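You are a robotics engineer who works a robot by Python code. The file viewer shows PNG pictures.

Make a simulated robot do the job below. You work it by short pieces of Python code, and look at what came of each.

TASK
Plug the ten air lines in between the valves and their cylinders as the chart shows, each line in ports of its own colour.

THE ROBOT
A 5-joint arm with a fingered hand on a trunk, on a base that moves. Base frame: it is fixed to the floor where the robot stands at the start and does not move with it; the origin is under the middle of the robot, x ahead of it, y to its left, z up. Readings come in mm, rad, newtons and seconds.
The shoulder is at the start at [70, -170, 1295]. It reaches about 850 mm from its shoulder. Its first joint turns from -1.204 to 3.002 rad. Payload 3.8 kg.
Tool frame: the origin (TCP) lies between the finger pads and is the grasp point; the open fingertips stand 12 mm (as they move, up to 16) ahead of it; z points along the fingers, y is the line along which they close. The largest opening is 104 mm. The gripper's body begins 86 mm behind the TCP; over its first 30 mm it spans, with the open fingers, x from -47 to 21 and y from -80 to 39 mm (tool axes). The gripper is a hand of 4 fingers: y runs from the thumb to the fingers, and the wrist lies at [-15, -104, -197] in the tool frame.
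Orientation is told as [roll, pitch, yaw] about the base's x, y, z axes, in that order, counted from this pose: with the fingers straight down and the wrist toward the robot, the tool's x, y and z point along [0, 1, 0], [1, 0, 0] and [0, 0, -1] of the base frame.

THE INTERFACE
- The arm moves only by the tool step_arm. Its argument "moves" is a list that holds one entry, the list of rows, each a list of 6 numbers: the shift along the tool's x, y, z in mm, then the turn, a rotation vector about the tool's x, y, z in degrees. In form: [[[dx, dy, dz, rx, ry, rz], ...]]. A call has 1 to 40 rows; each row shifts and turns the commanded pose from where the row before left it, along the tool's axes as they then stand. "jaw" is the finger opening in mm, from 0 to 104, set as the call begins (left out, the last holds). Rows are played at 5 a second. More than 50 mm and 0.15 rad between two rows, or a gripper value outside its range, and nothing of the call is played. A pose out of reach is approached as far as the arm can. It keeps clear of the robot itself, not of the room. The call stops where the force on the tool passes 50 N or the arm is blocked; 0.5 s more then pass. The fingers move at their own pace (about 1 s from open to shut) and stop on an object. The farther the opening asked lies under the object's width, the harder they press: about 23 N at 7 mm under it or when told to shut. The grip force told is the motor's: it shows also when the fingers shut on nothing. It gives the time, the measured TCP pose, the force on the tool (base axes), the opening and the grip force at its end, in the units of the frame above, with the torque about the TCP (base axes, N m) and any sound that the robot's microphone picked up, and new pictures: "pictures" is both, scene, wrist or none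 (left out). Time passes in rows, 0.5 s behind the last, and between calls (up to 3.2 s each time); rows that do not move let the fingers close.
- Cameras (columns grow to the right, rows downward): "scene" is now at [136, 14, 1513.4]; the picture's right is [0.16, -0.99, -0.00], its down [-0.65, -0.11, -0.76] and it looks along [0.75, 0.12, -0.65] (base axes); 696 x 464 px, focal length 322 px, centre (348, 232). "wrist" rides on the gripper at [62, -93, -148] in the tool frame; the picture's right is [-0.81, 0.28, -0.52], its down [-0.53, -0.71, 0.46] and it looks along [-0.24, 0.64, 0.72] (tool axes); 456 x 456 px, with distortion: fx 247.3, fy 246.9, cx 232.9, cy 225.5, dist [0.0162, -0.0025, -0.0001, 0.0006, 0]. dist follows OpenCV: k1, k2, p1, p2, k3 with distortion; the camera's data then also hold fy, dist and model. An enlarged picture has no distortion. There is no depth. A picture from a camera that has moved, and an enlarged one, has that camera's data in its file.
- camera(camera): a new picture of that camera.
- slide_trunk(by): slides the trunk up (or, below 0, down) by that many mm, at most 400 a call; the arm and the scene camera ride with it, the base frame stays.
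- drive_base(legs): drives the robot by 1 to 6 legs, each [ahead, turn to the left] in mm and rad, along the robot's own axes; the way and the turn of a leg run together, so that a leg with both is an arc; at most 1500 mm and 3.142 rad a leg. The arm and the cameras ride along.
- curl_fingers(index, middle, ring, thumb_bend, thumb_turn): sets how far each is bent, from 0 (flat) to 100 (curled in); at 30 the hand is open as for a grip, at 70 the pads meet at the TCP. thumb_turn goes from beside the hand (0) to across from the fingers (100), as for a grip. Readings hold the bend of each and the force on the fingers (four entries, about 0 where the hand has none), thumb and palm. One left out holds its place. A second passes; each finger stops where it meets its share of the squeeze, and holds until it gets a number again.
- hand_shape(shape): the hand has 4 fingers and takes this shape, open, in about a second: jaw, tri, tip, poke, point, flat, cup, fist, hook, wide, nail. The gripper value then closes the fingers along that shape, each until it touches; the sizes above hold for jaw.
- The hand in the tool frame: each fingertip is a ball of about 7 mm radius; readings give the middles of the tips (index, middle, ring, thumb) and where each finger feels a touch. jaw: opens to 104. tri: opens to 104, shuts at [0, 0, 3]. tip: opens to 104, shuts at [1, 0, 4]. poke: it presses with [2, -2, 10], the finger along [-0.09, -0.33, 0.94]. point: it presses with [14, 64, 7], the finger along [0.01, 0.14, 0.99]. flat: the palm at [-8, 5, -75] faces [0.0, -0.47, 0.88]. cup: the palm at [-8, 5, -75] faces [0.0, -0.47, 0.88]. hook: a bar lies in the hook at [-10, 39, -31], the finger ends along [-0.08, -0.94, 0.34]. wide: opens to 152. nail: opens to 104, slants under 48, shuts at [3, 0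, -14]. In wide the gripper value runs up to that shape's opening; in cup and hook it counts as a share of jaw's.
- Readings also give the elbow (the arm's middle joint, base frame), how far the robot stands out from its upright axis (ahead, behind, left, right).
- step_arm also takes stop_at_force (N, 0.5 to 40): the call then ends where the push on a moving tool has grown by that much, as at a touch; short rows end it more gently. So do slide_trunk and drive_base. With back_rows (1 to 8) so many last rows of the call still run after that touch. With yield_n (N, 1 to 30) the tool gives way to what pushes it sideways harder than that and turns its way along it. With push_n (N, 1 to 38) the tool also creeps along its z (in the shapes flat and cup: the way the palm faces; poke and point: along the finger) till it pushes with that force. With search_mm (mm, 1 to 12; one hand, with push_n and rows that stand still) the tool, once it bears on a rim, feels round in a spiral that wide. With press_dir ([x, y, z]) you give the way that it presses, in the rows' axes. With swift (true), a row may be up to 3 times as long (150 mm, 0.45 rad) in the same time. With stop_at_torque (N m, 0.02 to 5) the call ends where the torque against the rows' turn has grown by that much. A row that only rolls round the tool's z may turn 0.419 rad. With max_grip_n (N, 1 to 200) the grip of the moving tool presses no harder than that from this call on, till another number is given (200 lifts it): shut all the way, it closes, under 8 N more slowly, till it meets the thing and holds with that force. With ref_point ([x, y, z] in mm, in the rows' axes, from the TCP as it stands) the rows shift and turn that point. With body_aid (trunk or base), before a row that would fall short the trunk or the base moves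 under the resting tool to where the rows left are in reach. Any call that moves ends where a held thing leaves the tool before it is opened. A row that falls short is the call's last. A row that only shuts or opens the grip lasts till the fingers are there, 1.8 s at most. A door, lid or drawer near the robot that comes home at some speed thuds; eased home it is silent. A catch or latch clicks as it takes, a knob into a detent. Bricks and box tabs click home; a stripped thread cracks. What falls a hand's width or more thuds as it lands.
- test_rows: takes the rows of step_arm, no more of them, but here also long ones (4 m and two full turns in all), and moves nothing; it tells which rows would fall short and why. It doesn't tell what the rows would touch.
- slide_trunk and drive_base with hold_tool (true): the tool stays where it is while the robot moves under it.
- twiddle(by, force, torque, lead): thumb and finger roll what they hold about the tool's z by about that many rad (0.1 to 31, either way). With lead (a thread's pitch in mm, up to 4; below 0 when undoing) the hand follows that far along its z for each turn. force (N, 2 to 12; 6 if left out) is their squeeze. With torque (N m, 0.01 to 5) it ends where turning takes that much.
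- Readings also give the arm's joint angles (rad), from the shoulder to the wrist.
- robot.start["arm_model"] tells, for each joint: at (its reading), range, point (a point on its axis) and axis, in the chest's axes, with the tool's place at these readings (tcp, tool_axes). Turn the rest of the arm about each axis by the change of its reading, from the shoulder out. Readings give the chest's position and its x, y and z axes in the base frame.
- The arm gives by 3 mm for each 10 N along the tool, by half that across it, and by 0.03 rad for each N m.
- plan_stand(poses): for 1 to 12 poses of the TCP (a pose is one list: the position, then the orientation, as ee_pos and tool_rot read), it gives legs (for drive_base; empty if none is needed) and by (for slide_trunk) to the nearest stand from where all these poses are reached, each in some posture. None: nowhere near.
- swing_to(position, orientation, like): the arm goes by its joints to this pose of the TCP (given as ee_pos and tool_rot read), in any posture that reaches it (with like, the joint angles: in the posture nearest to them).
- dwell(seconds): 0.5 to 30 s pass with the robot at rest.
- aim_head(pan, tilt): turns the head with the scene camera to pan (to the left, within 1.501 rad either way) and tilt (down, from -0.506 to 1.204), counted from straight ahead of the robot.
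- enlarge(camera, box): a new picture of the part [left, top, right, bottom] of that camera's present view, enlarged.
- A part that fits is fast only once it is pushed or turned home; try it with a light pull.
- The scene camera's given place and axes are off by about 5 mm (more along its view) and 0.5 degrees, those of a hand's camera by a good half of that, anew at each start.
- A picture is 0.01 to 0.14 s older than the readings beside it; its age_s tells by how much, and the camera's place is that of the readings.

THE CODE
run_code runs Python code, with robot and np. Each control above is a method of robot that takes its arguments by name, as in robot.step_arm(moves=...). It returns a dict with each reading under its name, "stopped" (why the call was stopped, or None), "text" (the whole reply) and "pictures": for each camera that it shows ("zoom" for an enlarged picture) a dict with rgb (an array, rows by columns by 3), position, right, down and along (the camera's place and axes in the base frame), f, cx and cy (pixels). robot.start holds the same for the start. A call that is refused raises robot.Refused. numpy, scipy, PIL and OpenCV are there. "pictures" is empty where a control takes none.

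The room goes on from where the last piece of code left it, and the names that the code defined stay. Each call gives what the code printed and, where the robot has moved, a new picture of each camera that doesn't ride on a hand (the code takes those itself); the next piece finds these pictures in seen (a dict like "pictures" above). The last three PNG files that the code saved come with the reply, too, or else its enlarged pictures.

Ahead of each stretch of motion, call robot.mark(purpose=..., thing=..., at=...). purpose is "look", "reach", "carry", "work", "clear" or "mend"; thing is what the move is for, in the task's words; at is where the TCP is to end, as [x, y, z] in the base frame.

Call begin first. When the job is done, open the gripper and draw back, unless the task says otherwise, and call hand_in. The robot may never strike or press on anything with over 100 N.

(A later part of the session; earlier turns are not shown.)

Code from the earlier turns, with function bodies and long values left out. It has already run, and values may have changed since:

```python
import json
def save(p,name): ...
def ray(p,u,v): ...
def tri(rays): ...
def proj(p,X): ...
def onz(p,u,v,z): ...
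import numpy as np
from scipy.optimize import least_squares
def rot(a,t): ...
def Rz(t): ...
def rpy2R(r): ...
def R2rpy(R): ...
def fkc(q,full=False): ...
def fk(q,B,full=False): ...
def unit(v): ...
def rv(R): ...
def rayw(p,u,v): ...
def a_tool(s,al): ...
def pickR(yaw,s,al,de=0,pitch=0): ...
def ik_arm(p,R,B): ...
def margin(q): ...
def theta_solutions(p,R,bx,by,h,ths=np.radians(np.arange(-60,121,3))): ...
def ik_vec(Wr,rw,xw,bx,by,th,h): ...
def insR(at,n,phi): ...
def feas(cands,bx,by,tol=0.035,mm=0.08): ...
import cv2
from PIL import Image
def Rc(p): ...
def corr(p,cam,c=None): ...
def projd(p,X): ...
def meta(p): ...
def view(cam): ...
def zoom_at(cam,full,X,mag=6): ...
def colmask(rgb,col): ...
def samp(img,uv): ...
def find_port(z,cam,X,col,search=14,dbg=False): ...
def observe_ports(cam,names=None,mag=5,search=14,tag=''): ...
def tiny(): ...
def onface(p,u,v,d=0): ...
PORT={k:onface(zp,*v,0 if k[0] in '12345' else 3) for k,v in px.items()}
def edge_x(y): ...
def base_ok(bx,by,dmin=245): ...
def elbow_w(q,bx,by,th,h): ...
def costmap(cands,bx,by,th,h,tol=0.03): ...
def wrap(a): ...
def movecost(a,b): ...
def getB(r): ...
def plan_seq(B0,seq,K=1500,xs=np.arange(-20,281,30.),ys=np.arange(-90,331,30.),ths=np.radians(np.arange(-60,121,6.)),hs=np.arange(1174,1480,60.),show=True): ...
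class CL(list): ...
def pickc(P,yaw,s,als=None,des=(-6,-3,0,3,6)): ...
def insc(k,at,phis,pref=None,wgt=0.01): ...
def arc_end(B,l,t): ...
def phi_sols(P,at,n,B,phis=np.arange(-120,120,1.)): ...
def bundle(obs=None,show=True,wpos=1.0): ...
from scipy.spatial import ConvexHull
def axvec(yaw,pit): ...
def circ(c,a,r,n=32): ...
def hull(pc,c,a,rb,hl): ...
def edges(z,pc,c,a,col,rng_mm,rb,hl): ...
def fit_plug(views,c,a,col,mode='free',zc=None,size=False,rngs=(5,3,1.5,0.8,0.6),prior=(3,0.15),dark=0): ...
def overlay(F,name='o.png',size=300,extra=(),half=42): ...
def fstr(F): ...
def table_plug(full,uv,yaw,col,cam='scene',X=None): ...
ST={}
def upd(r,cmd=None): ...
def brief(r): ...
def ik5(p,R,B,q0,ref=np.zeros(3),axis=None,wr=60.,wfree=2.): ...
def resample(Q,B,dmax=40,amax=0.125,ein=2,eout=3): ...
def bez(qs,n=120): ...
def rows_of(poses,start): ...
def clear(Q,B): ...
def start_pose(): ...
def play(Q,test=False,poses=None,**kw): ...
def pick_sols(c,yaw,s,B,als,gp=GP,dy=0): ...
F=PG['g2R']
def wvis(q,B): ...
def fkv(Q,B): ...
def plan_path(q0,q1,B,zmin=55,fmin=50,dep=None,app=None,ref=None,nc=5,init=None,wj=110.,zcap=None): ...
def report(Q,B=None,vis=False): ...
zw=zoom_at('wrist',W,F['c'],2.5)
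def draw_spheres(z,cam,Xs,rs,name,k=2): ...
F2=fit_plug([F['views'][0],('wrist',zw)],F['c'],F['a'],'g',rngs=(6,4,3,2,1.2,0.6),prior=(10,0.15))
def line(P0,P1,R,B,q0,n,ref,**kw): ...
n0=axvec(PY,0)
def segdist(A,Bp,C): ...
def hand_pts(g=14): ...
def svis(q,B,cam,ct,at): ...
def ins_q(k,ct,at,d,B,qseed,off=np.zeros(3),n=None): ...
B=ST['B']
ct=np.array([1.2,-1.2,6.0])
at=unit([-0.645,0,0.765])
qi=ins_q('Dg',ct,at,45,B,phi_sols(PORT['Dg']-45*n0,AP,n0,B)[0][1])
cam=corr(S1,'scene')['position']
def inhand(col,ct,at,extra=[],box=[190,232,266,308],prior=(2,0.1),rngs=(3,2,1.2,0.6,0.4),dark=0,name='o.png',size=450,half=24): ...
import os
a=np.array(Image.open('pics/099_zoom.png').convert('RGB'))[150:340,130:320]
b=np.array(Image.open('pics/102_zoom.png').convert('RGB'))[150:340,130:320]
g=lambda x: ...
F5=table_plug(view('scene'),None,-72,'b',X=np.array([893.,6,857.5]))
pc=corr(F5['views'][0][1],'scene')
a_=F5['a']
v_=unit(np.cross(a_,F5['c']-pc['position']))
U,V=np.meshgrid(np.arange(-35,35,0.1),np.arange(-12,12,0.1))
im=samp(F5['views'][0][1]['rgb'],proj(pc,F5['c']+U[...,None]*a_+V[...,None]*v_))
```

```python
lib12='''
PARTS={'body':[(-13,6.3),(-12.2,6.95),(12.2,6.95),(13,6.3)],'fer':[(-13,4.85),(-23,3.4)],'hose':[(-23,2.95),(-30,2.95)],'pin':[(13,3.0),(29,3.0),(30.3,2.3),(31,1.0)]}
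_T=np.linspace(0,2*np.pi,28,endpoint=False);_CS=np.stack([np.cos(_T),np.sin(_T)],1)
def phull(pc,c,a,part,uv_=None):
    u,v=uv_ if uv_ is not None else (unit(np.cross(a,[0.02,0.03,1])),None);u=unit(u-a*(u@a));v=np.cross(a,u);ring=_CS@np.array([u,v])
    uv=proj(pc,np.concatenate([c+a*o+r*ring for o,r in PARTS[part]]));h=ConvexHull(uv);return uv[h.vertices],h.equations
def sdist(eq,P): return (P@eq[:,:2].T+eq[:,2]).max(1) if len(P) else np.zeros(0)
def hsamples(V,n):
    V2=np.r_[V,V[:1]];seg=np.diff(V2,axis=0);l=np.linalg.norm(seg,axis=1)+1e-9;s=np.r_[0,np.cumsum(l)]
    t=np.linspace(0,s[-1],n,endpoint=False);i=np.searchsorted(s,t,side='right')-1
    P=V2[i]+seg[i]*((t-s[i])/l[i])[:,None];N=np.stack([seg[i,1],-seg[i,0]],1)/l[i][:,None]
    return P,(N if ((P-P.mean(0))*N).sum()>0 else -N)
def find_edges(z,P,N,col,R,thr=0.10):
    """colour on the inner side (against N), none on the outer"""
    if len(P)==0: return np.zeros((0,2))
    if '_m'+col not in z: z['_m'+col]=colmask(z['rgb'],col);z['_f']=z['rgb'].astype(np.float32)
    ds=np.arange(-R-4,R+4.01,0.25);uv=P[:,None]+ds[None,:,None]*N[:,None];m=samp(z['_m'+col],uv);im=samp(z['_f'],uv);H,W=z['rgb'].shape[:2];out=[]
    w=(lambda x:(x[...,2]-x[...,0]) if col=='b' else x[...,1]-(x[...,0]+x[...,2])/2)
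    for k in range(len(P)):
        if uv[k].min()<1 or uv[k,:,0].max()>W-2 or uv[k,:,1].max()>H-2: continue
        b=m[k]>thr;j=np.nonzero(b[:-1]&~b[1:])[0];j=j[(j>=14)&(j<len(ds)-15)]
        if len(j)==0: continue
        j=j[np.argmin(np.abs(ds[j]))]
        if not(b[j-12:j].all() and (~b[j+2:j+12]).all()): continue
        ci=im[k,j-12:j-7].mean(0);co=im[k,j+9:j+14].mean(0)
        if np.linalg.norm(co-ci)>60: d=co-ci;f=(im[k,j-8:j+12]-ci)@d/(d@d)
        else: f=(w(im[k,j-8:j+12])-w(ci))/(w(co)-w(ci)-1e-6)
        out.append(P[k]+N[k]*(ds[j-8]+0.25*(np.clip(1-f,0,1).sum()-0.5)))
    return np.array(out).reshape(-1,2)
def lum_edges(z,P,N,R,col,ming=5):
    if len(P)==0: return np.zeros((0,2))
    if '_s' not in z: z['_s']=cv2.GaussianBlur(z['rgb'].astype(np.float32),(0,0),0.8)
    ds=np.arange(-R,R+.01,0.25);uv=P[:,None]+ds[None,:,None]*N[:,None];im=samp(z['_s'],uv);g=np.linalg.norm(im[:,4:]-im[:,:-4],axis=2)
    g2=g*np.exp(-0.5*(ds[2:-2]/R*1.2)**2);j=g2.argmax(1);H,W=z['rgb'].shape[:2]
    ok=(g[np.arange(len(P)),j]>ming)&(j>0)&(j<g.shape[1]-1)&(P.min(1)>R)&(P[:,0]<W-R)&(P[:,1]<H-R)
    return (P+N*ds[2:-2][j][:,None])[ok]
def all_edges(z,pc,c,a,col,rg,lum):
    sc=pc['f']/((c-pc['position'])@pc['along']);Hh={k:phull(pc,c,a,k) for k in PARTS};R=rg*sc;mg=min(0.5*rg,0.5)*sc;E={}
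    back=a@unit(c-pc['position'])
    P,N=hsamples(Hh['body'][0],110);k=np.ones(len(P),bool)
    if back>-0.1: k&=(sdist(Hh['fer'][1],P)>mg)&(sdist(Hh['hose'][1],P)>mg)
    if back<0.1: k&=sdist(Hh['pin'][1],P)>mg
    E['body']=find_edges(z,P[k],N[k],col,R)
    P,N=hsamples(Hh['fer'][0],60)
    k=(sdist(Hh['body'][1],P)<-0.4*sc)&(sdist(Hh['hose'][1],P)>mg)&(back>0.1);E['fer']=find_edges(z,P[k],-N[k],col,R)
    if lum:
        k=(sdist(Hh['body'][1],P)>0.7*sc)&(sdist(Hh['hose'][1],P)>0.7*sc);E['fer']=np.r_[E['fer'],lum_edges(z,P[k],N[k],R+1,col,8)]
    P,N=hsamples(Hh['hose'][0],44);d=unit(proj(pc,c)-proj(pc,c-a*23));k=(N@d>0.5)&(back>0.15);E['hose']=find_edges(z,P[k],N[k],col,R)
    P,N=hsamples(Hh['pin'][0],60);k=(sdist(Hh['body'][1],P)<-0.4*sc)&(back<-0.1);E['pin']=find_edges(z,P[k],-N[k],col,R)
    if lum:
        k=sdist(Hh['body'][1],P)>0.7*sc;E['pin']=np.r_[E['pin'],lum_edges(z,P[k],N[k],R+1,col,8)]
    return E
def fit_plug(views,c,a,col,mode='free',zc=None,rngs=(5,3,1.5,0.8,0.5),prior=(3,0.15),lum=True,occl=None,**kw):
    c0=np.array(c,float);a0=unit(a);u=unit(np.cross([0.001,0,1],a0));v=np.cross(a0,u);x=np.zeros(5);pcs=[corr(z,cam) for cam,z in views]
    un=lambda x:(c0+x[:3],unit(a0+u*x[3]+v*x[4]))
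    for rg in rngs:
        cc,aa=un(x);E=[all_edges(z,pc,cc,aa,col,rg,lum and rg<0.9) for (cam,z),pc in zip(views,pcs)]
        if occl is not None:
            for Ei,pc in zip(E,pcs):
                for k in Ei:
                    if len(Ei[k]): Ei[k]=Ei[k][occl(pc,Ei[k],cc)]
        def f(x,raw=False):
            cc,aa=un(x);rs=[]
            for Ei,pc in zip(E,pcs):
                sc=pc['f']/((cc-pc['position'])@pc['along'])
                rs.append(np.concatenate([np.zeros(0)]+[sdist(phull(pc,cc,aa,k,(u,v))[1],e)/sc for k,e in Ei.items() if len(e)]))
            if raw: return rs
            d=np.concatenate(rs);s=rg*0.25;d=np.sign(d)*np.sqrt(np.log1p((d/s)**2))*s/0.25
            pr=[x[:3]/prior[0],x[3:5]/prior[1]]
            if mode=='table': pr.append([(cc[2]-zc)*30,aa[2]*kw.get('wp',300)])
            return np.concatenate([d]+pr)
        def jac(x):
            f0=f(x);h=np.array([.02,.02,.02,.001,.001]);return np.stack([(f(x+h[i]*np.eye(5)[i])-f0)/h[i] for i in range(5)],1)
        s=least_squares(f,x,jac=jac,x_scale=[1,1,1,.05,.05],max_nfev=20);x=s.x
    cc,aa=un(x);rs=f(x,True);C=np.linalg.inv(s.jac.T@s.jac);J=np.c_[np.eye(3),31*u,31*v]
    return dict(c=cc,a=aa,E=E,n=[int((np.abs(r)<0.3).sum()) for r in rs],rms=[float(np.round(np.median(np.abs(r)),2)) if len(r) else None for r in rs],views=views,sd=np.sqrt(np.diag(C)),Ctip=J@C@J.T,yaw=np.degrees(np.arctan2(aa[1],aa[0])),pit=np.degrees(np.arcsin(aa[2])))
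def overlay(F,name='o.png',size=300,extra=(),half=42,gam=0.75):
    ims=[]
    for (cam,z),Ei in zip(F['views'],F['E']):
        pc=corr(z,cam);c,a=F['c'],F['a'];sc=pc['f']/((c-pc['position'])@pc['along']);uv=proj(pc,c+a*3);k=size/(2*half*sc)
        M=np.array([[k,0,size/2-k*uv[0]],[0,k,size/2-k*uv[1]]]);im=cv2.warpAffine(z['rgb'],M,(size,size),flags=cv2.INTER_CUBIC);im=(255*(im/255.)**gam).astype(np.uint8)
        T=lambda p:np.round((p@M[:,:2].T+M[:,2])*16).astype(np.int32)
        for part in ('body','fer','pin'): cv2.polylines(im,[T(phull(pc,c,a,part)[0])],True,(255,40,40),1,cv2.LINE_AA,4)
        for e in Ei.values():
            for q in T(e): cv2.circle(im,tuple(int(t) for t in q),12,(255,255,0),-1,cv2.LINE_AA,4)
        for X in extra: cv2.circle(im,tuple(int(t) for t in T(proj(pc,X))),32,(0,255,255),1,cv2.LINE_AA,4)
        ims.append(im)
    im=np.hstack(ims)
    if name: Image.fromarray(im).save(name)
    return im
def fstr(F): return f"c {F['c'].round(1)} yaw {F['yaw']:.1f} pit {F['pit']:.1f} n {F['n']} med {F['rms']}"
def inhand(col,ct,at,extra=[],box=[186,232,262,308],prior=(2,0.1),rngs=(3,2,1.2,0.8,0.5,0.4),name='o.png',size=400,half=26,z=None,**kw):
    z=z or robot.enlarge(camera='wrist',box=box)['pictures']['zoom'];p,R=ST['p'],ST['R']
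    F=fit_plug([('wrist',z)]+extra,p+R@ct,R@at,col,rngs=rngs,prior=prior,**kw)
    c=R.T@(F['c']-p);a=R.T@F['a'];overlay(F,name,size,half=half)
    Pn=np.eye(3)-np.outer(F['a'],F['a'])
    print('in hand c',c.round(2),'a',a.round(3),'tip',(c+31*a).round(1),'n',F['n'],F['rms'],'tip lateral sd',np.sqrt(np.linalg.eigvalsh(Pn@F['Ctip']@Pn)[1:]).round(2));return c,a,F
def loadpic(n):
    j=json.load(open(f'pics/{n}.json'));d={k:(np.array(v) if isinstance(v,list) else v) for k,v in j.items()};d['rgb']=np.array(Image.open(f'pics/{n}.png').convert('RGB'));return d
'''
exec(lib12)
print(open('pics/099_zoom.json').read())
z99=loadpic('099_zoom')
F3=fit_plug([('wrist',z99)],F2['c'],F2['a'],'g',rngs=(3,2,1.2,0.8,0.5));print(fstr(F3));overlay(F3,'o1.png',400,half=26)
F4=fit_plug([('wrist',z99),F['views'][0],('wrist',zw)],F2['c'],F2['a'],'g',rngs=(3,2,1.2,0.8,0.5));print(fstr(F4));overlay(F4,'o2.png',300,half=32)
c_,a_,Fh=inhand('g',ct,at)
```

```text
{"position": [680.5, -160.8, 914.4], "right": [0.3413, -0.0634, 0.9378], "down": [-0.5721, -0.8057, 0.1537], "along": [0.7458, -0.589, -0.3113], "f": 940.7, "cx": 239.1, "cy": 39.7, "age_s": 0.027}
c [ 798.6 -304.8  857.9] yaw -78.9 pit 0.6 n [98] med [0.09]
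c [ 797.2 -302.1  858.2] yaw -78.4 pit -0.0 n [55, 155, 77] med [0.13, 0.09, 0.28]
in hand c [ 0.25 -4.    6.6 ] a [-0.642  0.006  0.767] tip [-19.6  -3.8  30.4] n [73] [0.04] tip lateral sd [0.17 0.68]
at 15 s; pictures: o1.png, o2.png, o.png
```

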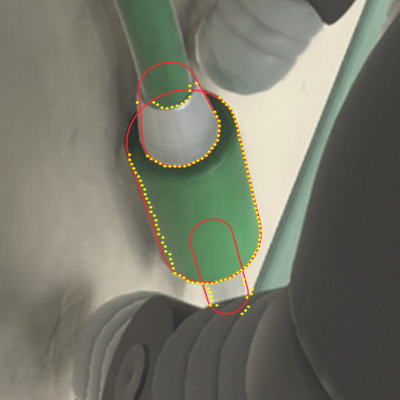

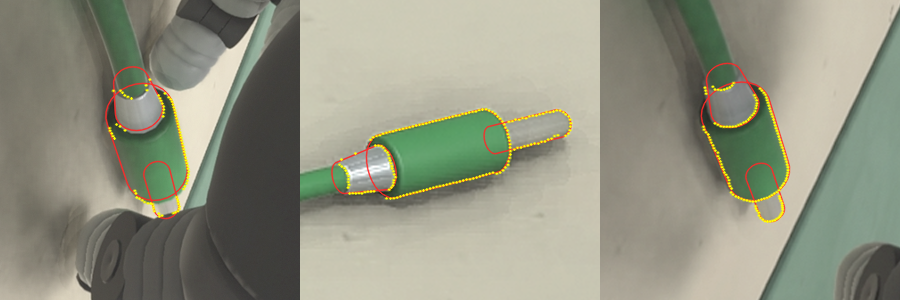

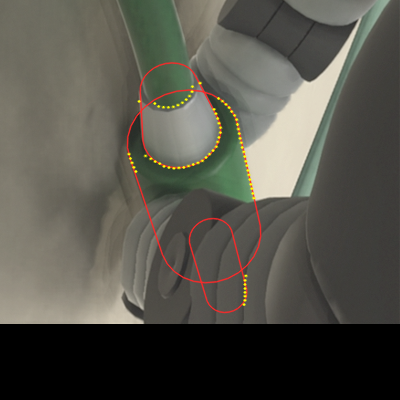

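```python
ct=np.array([0.0,-3.0,7.0]);at=unit([-0.642,0.005,0.767])
qi=ins_q('Dg',ct,at,48,B,qi)
Qd=plan_path(ST['q'],qi,B,zmin=35,dep=[0,0,25],app=-22*n0,ref=ct)
v=np.array([svis(q,B,cam,ct,at) for q in Qd[::4]]);i=int(np.argmax(v[:,2]+0.5*v[:,1]))*4;print(i,v[i//4])
Qa=resample(Qd[:i+1],B,eout=1);Qb=resample(Qd[i:],B,ein=1)
robot.mark(purpose='carry',thing='green air line to clamp D',at=fk(qi,B)[0].round().tolist())
r=play(Qa);print(r['finger forces'])
S=view('scene');zs=zoom_at('scene',S,ST['p']+ST['R']@ct)
c_,a_,Fh=inhand('g',ct,at,extra=[('scene',zs)])
print(observe_ports('wrist',tag='w4',mag=3))
```

```text
100 [-18.  -2.  10.]
t 18.1 stop None p [864.6, -204.1, 921.8] F [-0.6, -0.3, -0.3] T [-0.03, -0.01, 0.02] w 9.5 g 10.3 tips [2.4 8.9 3.9] [  1.6 -13.5   2.8] q [-0.26   0.99   1.754 -1.318 -0.625] h 1295.0 touch: [[2.0, 5.1, 4.0], None, None, [1.3, -9.0, 2.6]] joints allow a turn about the tool's z of: [0.0, 0.0]
   err [-0.   0.3 -2.2] [-3.  3.  3.] model [-0.6 -0.1  1.9]
[8.5, 0.0, 0.1, 0.0, 8.5, 0.0]
in hand c [ 0.39 -4.08  4.14] a [-0.693 -0.013  0.721] tip [-21.1  -4.5  26.5] n [79, 72] [0.06, 0.09] tip lateral sd [0.07 0.57]
[]
at 19 s; pictures: scene, o.png
```

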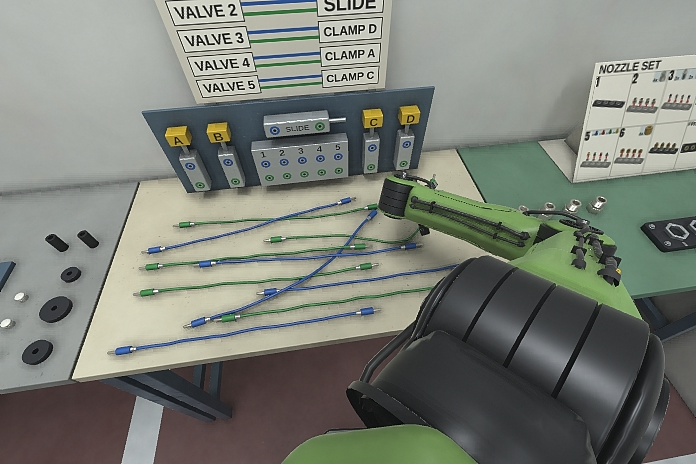

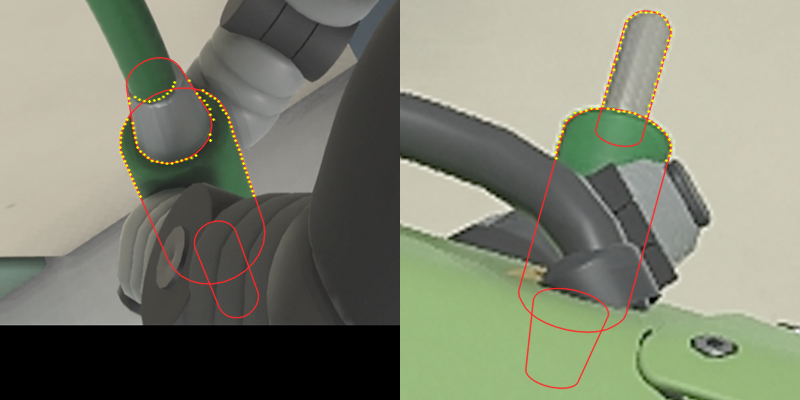

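```python
ct,at=c_,a_
qi=ins_q('Dg',ct,at,48,B,qi)
Qd=plan_path(ST['q'],qi,B,zmin=25,fmin=40,app=-15*n0,ref=ct,nc=3);Q=resample(Qd,B,ein=1);report(Q)
r=play(Q);print(r['finger forces'])
S=view('scene');zs=zoom_at('scene',S,ST['p']+ST['R']@ct)
c_,a_,Fh=inhand('g',ct,at,extra=[('scene',zs)])
print(observe_ports('wrist',tag='w5',mag=3))
save(view('wrist'),'w.png')
```

```text
0 [ 870. -199.  925.] [-0.22  0.97  1.74 -1.32 -0.72] 35.0 66.0 250.0 
1 [ 877. -191.  924.] [-0.16  0.93  1.7  -1.34 -0.9 ] 32.0 61.0 238.0 
2 [ 892. -179.  931.] [-0.09  0.89  1.67 -1.36 -1.09] 36.0 50.0 229.0 
3 [ 905. -168.  936.] [-0.01  0.85  1.63 -1.37 -1.27] 40.0 40.0 221.0 
4 [ 906. -164.  927.] [ 0.02  0.82  1.59 -1.38 -1.41] 30.0 42.0 214.0 
5 [ 906. -161.  916.] [ 0.03  0.79  1.56 -1.39 -1.51] 20.0 45.0 208.0 
6 [ 909. -159.  908.] [ 0.05  0.77  1.52 -1.38 -1.58] 12.0 44.0 204.0 
7 [ 916. -158.  905.] [ 0.08  0.76  1.49 -1.37 -1.63] 9.0 38.0 203.0 
t 20.5 stop None p [915.4, -157.5, 904.5] F [-0.3, -0.3, -0.5] T [0.01, 0.02, 0.03] w 9.8 g 10.3 tips [1.1 9.  4. ] [  1.6 -13.5   2.8] q [ 0.084  0.763  1.484 -1.37  -1.63 ] h 1295.0 touch: [[3.1, 4.6, 4.1], None, None, [2.3, -9.0, 2.6]] joints allow a turn about the tool's z of: [0.0, 0.0]
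   err [-0.3  0.9 -0.4] [-3.  6. -2.] model [ 0.1 -1.   0.3]
[8.5, 0.1, 0.0, 0.0, 8.5, 0.1]
in hand c [ 1.31 -8.19 -1.67] a [-0.712 -0.151  0.686] tip [-20.7 -12.9  19.6] n [29, 53] [0.11, 0.13] tip lateral sd [0.11 0.67]
['Cb', 'Db']
at 21 s; pictures: scene, o.png, w.png
```

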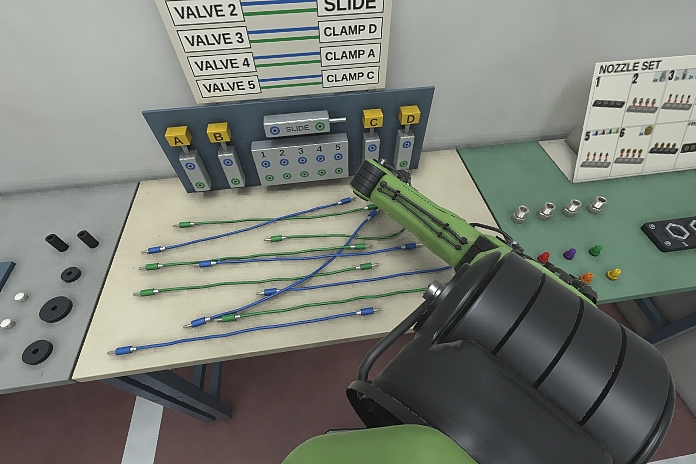

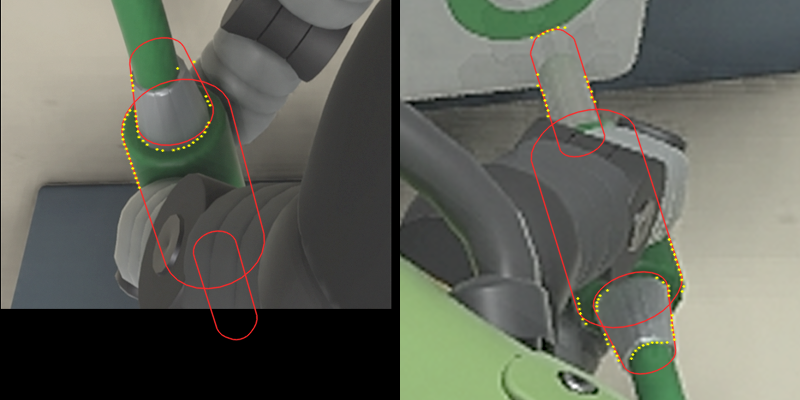

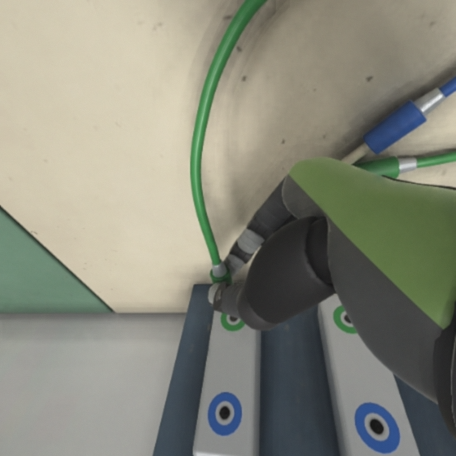

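```python
s,tags=bundle();print(PORT['Dg'])
zw5=Fh['views'][0][1]
c1_,a1_,F1=inhand('g',ct,at,z=zw5,lum=False,name='o1.png',prior=(1.5,0.1),rngs=(2,1.2,0.8,0.5,0.4))
c2_,a2_,F2=inhand('g',c1_,a1_,z=zw5,extra=[('scene',zs)],name='o2.png',prior=(1.5,0.1),rngs=(1.5,1.0,0.8,0.5,0.4),half=34)
z=robot.enlarge(camera='wrist',box=[190,255,266,331])['pictures']['zoom']
draw_spheres(z,'wrist',[PORT['Dg'],PORT['Dg']],[3.5,11],'o3.png',1)
```

```text
rms mm 0.028 n 64
scene [0.7 0.2 6.6] [ 4.9 -7.5  3.6] sd [1.4 2.1 1. ] [2.3 1.5 1.7]
wrist [ 1.1 -0.4  8.7] [ 1.3  0.7 -1.9] sd [0.6 0.6 0.9] [1.5 1.6 1.5]
port sd [1.55 0.7  0.99]
[ 969.13  -158.884  908.046]
in hand c [-1.   -2.43  5.71] a [-0.68  -0.076  0.729] tip [-22.1  -4.8  28.3] n [79] [0.07] tip lateral sd [0.35 0.93]
in hand c [-0.78 -2.98  4.93] a [-0.687 -0.084  0.722] tip [-22.1  -5.6  27.3] n [78, 74] [0.12, 0.1] tip lateral sd [0.08 0.48]
at 21 s; pictures: o1.png, o2.png, o3.png
```

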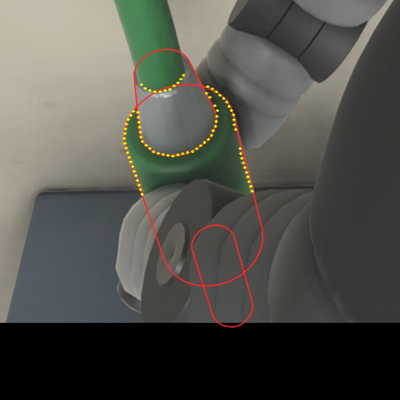

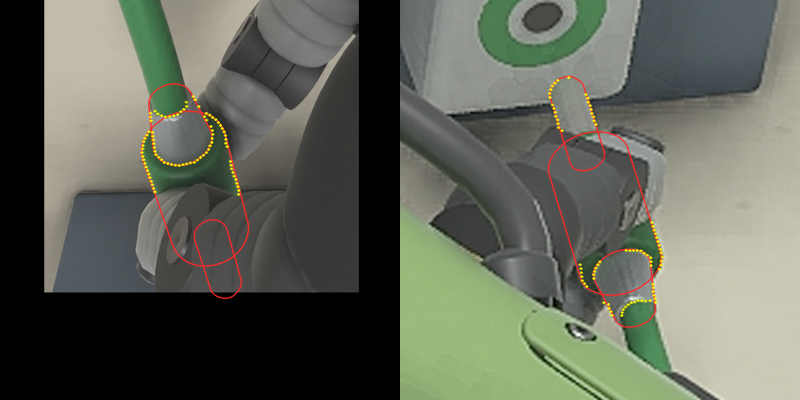

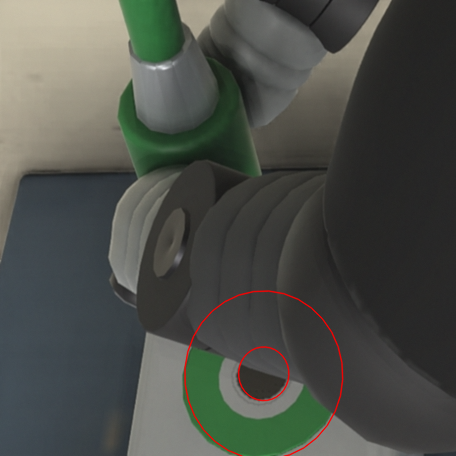

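```python
ct=(c1_+c2_)/2;at=unit(a1_+a2_);B=ST['B']
def ins_line(k,ct,at,ds,B,q,off=np.zeros(3)):
    Q=[]
    for d in ds: q=ins_q(k,ct,at,d,B,q,off);Q.append(q)
    return np.array(Q)
def where(k,ct,at):
    c=ST['p']+ST['R']@ct;a=ST['R']@at;ey=np.cross([0,0,1],n0);t=c+31*a-PORT[k]
    return f"depth of centre {(PORT[k]-c)@n0:.1f} tip off (left,up) {t@ey:.1f} {t[2]:.1f} dir (left,up) {np.degrees(a@ey):.1f} {np.degrees(a[2]):.1f}"
print(where('Dg',ct,at))
Q=ins_line('Dg',ct,at,[43,38,35,32.5,30,27.5,25,22.5,20,18,16,14.5,13,11.5,10],B,ST['q'])
print(Q[0],Q[-1],clear(Q[[0,-1]],B))
robot.mark(purpose='work',thing='green air line into clamp D green port',at=fk(Q[-3],B)[0].round().tolist())
r=play(Q,stop_at_force=6);print(r['finger forces'],where('Dg',ct,at))
S=view('scene');zs=zoom_at('scene',S,PORT['Dg']-15*n0);z=robot.enlarge(camera='wrist',box=[190,245,266,321])['pictures']['zoom']
```

```text
depth of centre 49.1 tip off (left,up) 0.3 0.2 dir (left,up) -1.5 3.3
[ 0.13   0.751  1.441 -1.4   -1.729] [ 0.25   0.732  1.281 -1.32  -1.797] (array([11.546, 12.22 ]), array([35.636,  2.636]), array([202.564, 207.451]))
t 23.1 stop stopped in row 10: the force on the tool changed by as much as was asked; the commanded pose now lies on the row's line, as far along as the tool got p [940.4, -156.7, 905.3] F [-2.4, -0.8, 1.8] T [0.01, -0.04, -0.06] w 9.0 g 22.9 tips [1.1 9.  4. ] [  0.8 -12.1   1.6] q [ 0.204  0.738  1.344 -1.356 -1.77 ] h 1294.4 touch: [[2.5, 5.9, 4.0], None, None, [2.2, -8.6, 3.2]] joints allow a turn about the tool's z of: [0.0, 0.0] stopped in row 10: the force on the tool changed by as much as was asked; the commanded pose now lies on the row's line, as far along as the tool got
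   err [-13.9  -0.3  -1. ] [-10.   1.  -4.] model [-0.7  0.2 -0.2]
[18.5, 0.1, 0.1, 0.1, 22.2, 0.0] depth of centre 23.9 tip off (left,up) 0.4 -1.0 dir (left,up) -0.3 -0.1
at 23 s; pictures: scene, 133_zoom.png, 134_zoom.png
```

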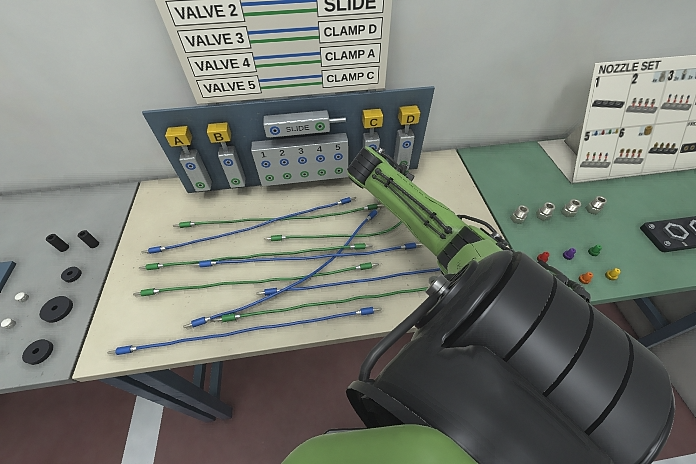

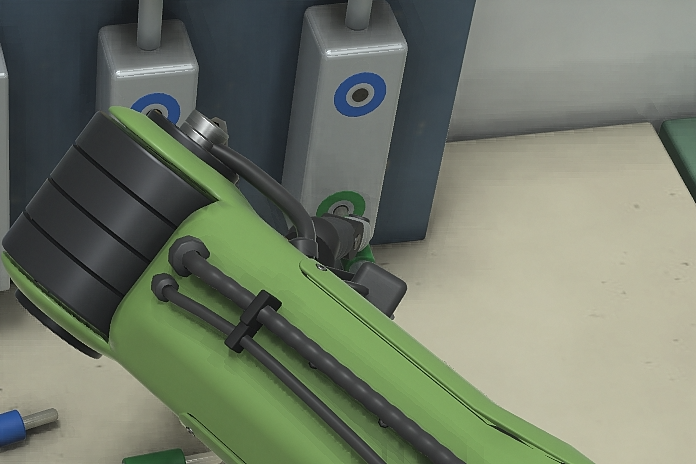

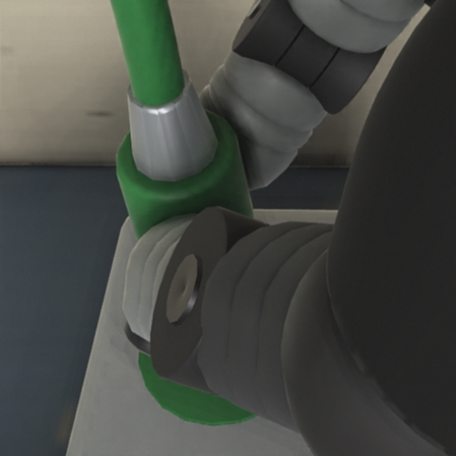

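```python
Q=ins_line('Dg',ct,at,[22,20,18,16,14.5,13,11.5,10,8.5],B,ST['q'])
r=play(Q,stop_at_force=22);print(r['finger forces'],where('Dg',ct,at))
S=view('scene');zs=zoom_at('scene',S,PORT['Dg']-15*n0);z=robot.enlarge(camera='wrist',box=[190,245,266,321])['pictures']['zoom']
```

```text
t 25.1 stop None p [946.9, -155.5, 907.0] F [-16.6, 1.0, 4.2] T [-0.04, -0.01, -0.07] w 9.2 g 22.9 tips [1.1 9.  4. ] [  3.  -12.2   2. ] q [ 0.241  0.73   1.295 -1.335 -1.789] h 1294.7 touch: [[1.7, 4.9, 5.0], None, None, [3.4, -7.9, 3.4]] joints allow a turn about the tool's z of: [0.0, 0.0]
   err [-7.6 -0.1  1.3] [-2.  3. -6.] model [-1.8  0.3 -2.6]
[19.2, 0.0, 0.0, 0.1, 24.6, 0.1] depth of centre 17.3 tip off (left,up) 1.2 0.6 dir (left,up) -0.3 -0.2
at 25 s; pictures: scene, 138_zoom.png, 139_zoom.png
```

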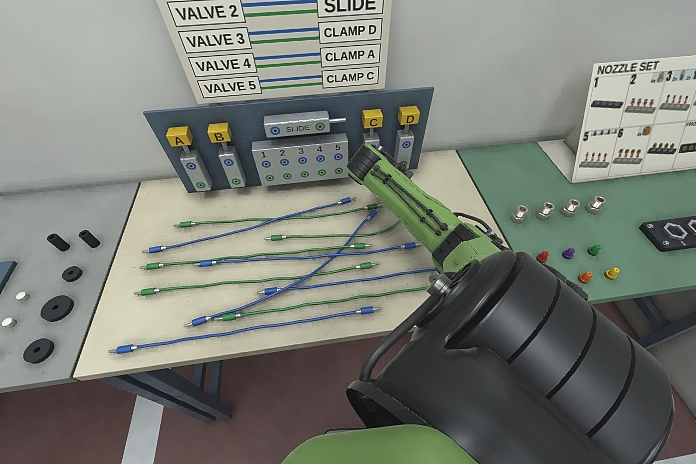

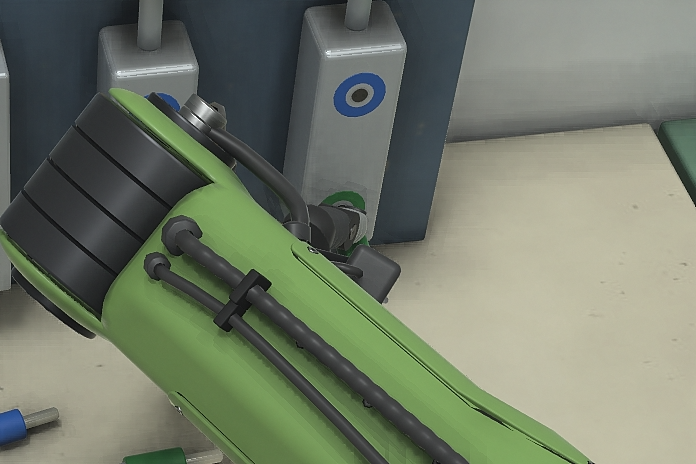

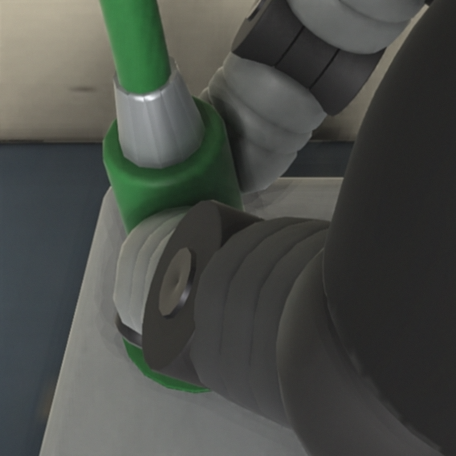

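```python
c_,a_,Fh=inhand('g',ct-2*at,at,lum=False,prior=(1.5,0.1),rngs=(2,1.2,0.8,0.5,0.4),name='o1.png');print(where('Dg',c_,a_))
Q=ins_line('Dg',ct,at,[7,5.5,4,2.5,1],B,ST['q'])
r=play(Q,stop_at_force=14);print(r['finger forces'],where('Dg',ct,at));print(r['text'][-300:])
c_,a_,Fh=inhand('g',c_,a_,lum=False,prior=(1.5,0.1),rngs=(3,2,1.2,0.8,0.5,0.4),name='o2.png');print(where('Dg',c_,a_))
```

```text
in hand c [ 1.93 -1.31  3.75] a [-0.677 -0.109  0.728] tip [-19.   -4.7  26.3] n [77] [0.05] tip lateral sd [0.31 0.84]
depth of centre 20.5 tip off (left,up) 0.1 0.2 dir (left,up) -1.0 1.4
t 26.6 stop None p [957.3, -150.9, 907.0] F [-7.2, 7.7, 3.7] T [-0.03, -0.04, 0.0] w 7.1 g 4.9 tips [1.7 5.6 3.2] [-0.8 -6.2  0.9] q [ 0.265  0.726  1.269 -1.314 -1.808] h 1294.0 touch: [[3.8, 2.0, 4.6], None, None, [-1.3, -5.4, 6.3]] joints allow a turn about the tool's z of: [0.0, 0.0]
   err [-1.3  4.   1. ] [-3. -1.  6.] model [-1.1  0.4 -1.5]
[4.2, 0.1, 0.1, 0.0, 12.0, 0.0] depth of centre 6.6 tip off (left,up) 5.5 0.8 dir (left,up) 0.3 0.1
 of: [0.0, 0.0]
trunk travel left (down, up): [-747.0, 193.0]
robot x, y, heading: [182.4, 20.0, 0.734]
stands out: [498.0, 272.0, 309.0, 657.0]
chest position: [182.8, 19.1, 1294.0]
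chest axes: [[0.7426, 0.6698, 0.0], [-0.6698, 0.7426, -0.002], [-0.0013, 0.0015, 1.0]]
head pan, tilt: [-0.819, 0.92]
in hand c [ 3.14 -1.01  3.91] a [-0.702 -0.113  0.703] tip [-18.6  -4.5  25.7] n [2] [0.02] tip lateral sd [1.34 3.44]
depth of centre 10.5 tip off (left,up) 4.5 0.2 dir (left,up) 1.7 2.2
at 27 s; pictures: scene, o1.png, o2.png
```

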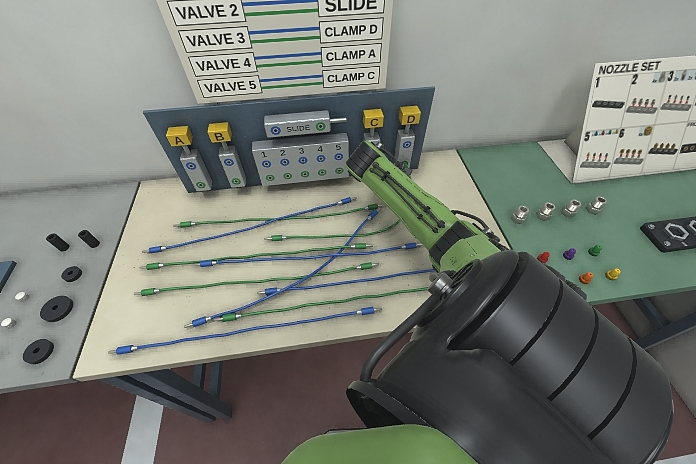

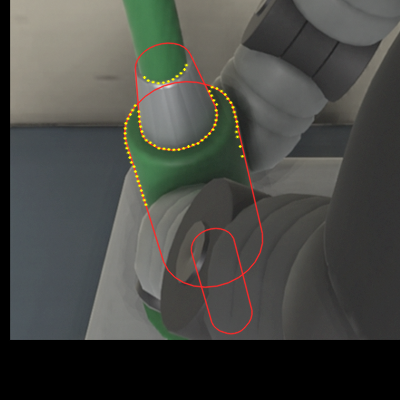

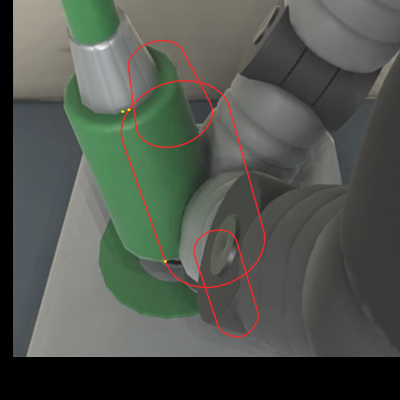

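```python
z=robot.enlarge(camera='wrist',box=[176,225,262,311])['pictures']['zoom']
for d0 in (15,19):
    Fp=fit_plug([('wrist',z)],PORT['Dg']-d0*n0,n0,'g',rngs=(4,3,2,1.2,0.8,0.5),lum=False,prior=([4,1,1],0.05))
    print(fstr(Fp),(PORT['Dg']-Fp['c'])@n0)
overlay(Fp,'o1.png',500,half=30,extra=[PORT['Dg']])
save(z,'o2.png')
```

```text
c [ 949.8 -160.9  909.2] yaw 6.0 pit 1.6 n [91] med [0.08] 19.43441516926063
c [ 949.9 -160.9  909.2] yaw 5.9 pit 1.6 n [91] med [0.08] 19.35096245793817
at 27 s; pictures: o1.png, o2.png
```

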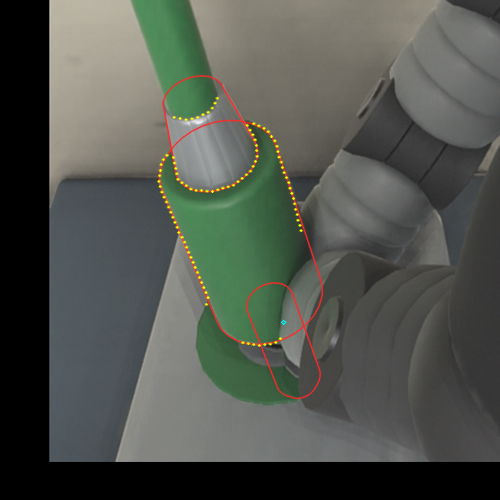

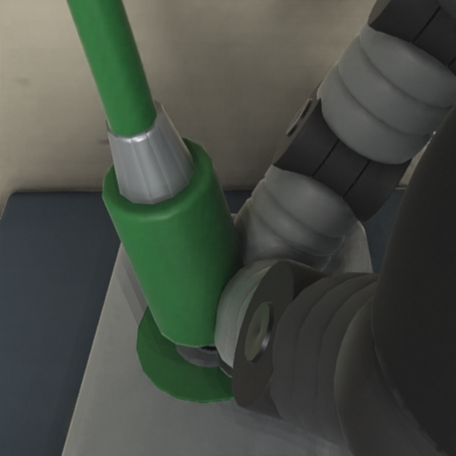

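```python
PC=np.array([1.0,-1.0,3.5]);B=ST['B'];ey=np.cross([0,0,1],n0)
atm=unit([-0.69,-0.08,0.72])
print(where('Dg',PC,atm))
Q=[];q=ST['q']
for d,o in [(12,6),(16,6),(25,3),(34,0),(38,0)]:
    q=ins_q('Dg',PC,atm,d,B,q,ey*o+np.array([0,0,0.5]));Q.append(q)
robot.mark(purpose='mend',thing='green air line in clamp D green port',at=fk(q,B)[0].round().tolist())
r=play(Q,jaw=26);print(where('Dg',PC,atm))
z=robot.enlarge(camera='wrist',box=[176,235,276,335])['pictures']['zoom']
Fp=fit_plug([('wrist',z)],PORT['Dg']-19*n0,n0,'g',rngs=(4,3,2,1.2,0.8,0.5),lum=False,prior=([4,1,1],0.05));print(fstr(Fp),(PORT['Dg']-Fp['c'])@n0)
overlay(Fp,'o1.png',500,half=36,extra=[PORT['Dg']]);
```

```text
depth of centre 9.4 tip off (left,up) 5.9 -0.7 dir (left,up) 0.8 0.1
t 28.8 stop None p [929.7, -159.5, 906.6] F [-0.6, -0.9, 0.9] T [0.0, 0.0, 0.0] w 26.7 g 0.0 tips [ 0.9 19.6  3.7] [  0.1 -20.9   2.6] q [ 0.159  0.75   1.403 -1.386 -1.745] h 1294.6 joints allow a turn about the tool's z of: [0.0, 0.0]
   err [ 0.6 -1.4 -1.6] [ 0. -1.  7.] model [-1.  -0.1  0.8]
depth of centre 37.5 tip off (left,up) -1.3 -1.0 dir (left,up) 0.4 0.0
c [ 948.8 -159.6  908.7] yaw 4.2 pit 0.3 n [74] med [0.05] 20.324667564250817
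at 29 s; pictures: scene, o1.png
```

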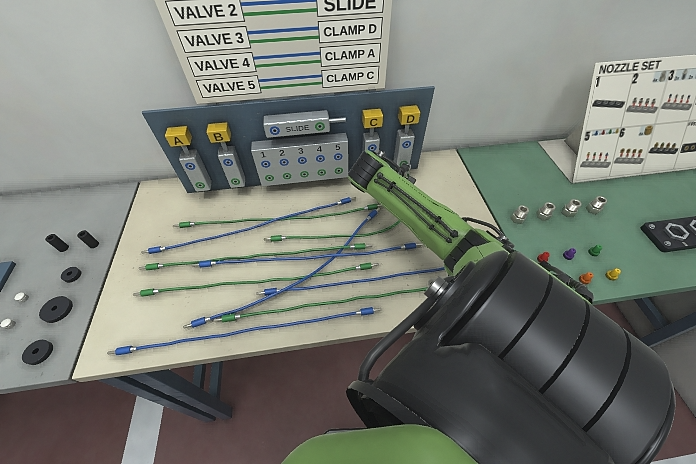

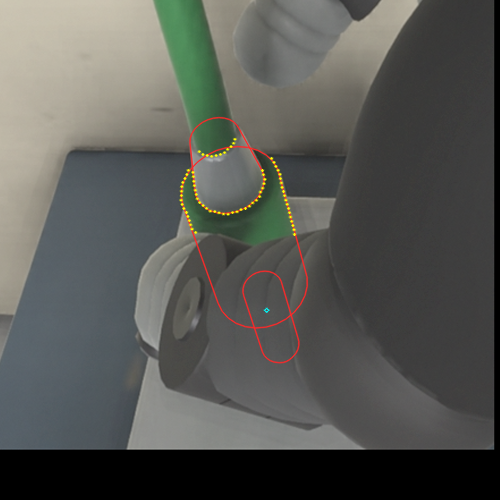

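```python
off=ey*0.8+np.array([0,0,1.5])
q=ins_q('Dg',PC,atm,38.5,B,ST['q'],off)
robot.mark(purpose='work',thing='green air line into clamp D green port',at=fk(q,B)[0].round().tolist())
r=play([q,q,q],jaw=0);print(r['finger forces'],where('Dg',PC,atm))
Q=ins_line('Dg',PC,atm,[36.5,34.5,32.5,30.5,29,27.5,26,24.5],B,ST['q'],off)
r=play(Q,stop_at_force=26);print(r['finger forces'],where('Dg',PC,atm))
z=robot.enlarge(camera='wrist',box=[176,235,276,335])['pictures']['zoom']
S=view('scene');zs=zoom_at('scene',S,PORT['Dg']-15*n0)
```

```text
t 29.9 stop None p [928.8, -158.9, 908.9] F [-0.1, 1.8, 0.5] T [0.06, 0.02, 0.01] w 2.3 g 10.6 tips [1.2 9.3 4.6] [ 0.3 -9.8  3.8] q [ 0.157  0.752  1.41  -1.391 -1.744] h 1294.6 mean force: [-0.03, 0.05, 0.38] touch: [[1.2, 5.2, 5.0], None, None, [-1.2, -6.4, 6.9]] joints allow a turn about the tool's z of: [0.0, 0.0]
   err [-0.1  0.2 -0.9] [-3. -3.  5.] model [-0.7 -0.3  0.2]
[1.5, 0.0, 0.0, 0.1, 1.4, 0.1] depth of centre 38.3 tip off (left,up) -0.7 1.3 dir (left,up) 0.3 0.1
t 31.7 stop None p [933.8, -159.0, 908.5] F [-20.3, 2.2, 3.0] T [-0.03, 0.03, -0.12] w 6.1 g 4.8 tips [2.1 9.2 4.2] [ 5.1 -8.8  1.5] q [ 0.199  0.74   1.358 -1.381 -1.765] h 1294.7 touch: [[1.0, 6.2, 6.6], None, None, [2.9, -5.1, 4.9]] joints allow a turn about the tool's z of: [0.0, 0.0]
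   err [-8.8 -1.  -1.3] [-4.  7. -9.] model [-1.2  0.  -1.5]
[11.5, 0.0, 0.0, 0.0, 13.4, 0.0] depth of centre 33.4 tip off (left,up) -1.5 0.6 dir (left,up) -0.5 -0.4
at 32 s; pictures: scene, 151_zoom.png, 153_zoom.png
```

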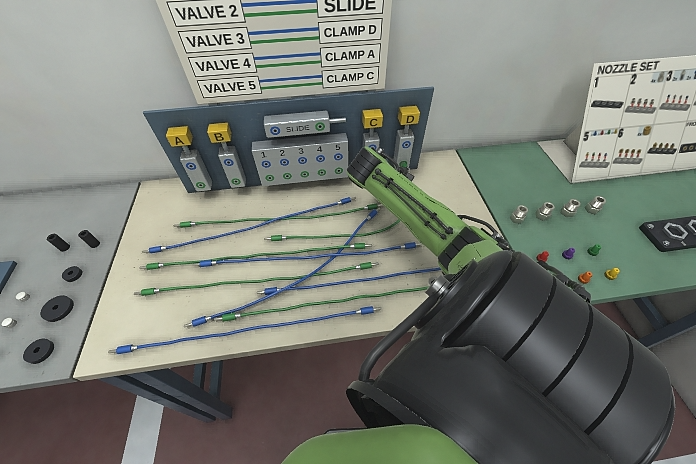

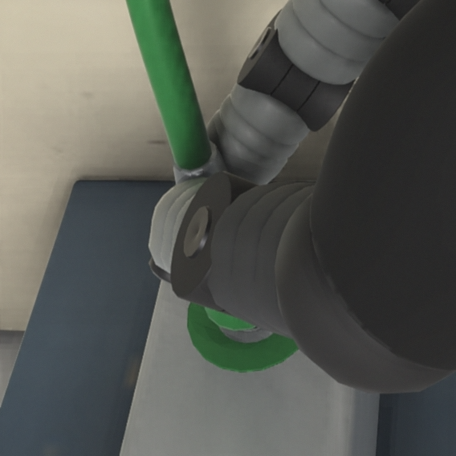

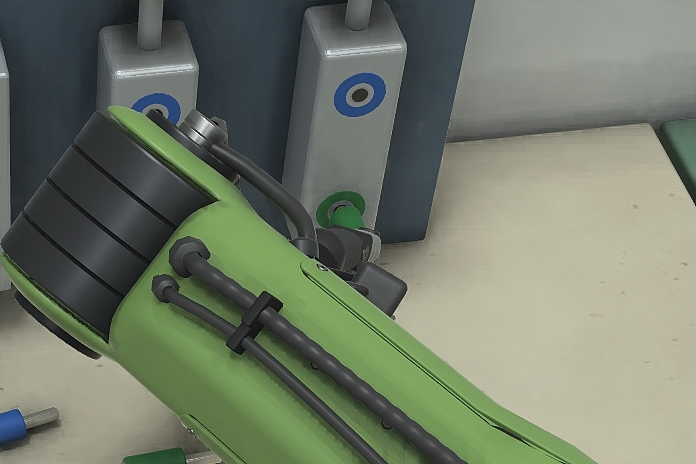

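```python
def gap_view(k,cam,z,name,d=None,half=22,size=440):
    pc=corr(z,cam);X=PORT[k]-8*n0;sc=pc['f']/((X-pc['position'])@pc['along']);uv=proj(pc,X);kk=size/(2*half*sc)
    M=np.array([[kk,0,size/2-kk*uv[0]],[0,kk,size/2-kk*uv[1]]]);im=cv2.warpAffine(z['rgb'],M,(size,size),flags=cv2.INTER_CUBIC);im=(255*(im/255.)**0.75).astype(np.uint8)
    T=lambda p:np.round((p@M[:,:2].T+M[:,2])*16).astype(np.int32);im2=im.copy()
    cv2.polylines(im2,[T(proj(pc,circ(PORT[k],n0,11)))],True,(255,255,0),1,cv2.LINE_AA,4)
    for g,c in ((0,(255,0,0)),(3,(0,255,255)),(6,(255,0,255))): cv2.polylines(im2,[T(phull(pc,PORT[k]-(13+g)*n0,n0,'body')[0])],True,c,1,cv2.LINE_AA,4)
    im=np.hstack([im,im2])
    if name: Image.fromarray(im).save(name)
    return im
gap_view('Dg','scene',zs,'o1.png');gap_view('Dg','wrist',z,'o2.png');
```

```text
at 32 s; pictures: o1.png, o2.png
```

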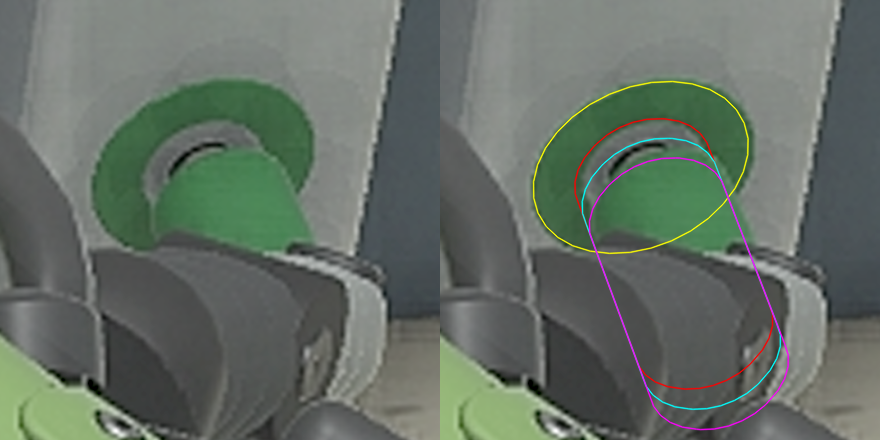

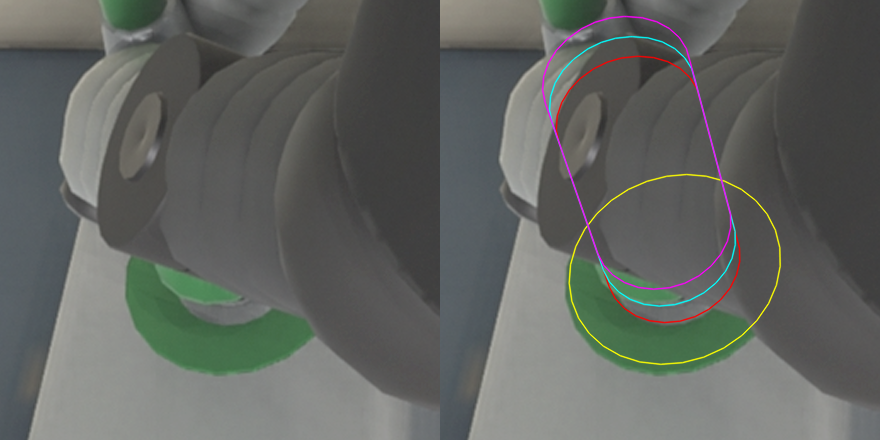

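```python
zs_old=zs
Q=ins_line('Dg',PC,atm,[23,21.5,20,18.5],B,ST['q'],off+ey*0.5)
r=play(Q,stop_at_force=14);print(r['finger forces'],where('Dg',PC,atm))
z=robot.enlarge(camera='wrist',box=[176,235,276,335])['pictures']['zoom']
S=view('scene');zs=zoom_at('scene',S,PORT['Dg']-15*n0)
gap_view('Dg','scene',zs,'o1.png');gap_view('Dg','wrist',z,'o2.png');
```

```text
t 32.8 stop None p [935.0, -156.7, 909.0] F [-21.4, 2.3, 3.1] T [0.0, 0.08, -0.12] w 6.0 g 5.1 tips [2.1 9.2 4.2] [ 5.1 -8.8  1.5] q [ 0.208  0.737  1.346 -1.377 -1.772] h 1294.5 touch: [[1.4, 5.4, 5.5], None, None, [2.7, -4.6, 6.2]] joints allow a turn about the tool's z of: [0.0, 0.0]
   err [-10.5   1.4  -0.9] [-8.  9. -8.] model [-1.4 -0.8 -2.9]
[13.2, 0.1, 0.1, 0.0, 13.7, 0.1] depth of centre 32.1 tip off (left,up) 0.7 1.0 dir (left,up) -0.5 -0.5
at 33 s; pictures: scene, o1.png, o2.png
```

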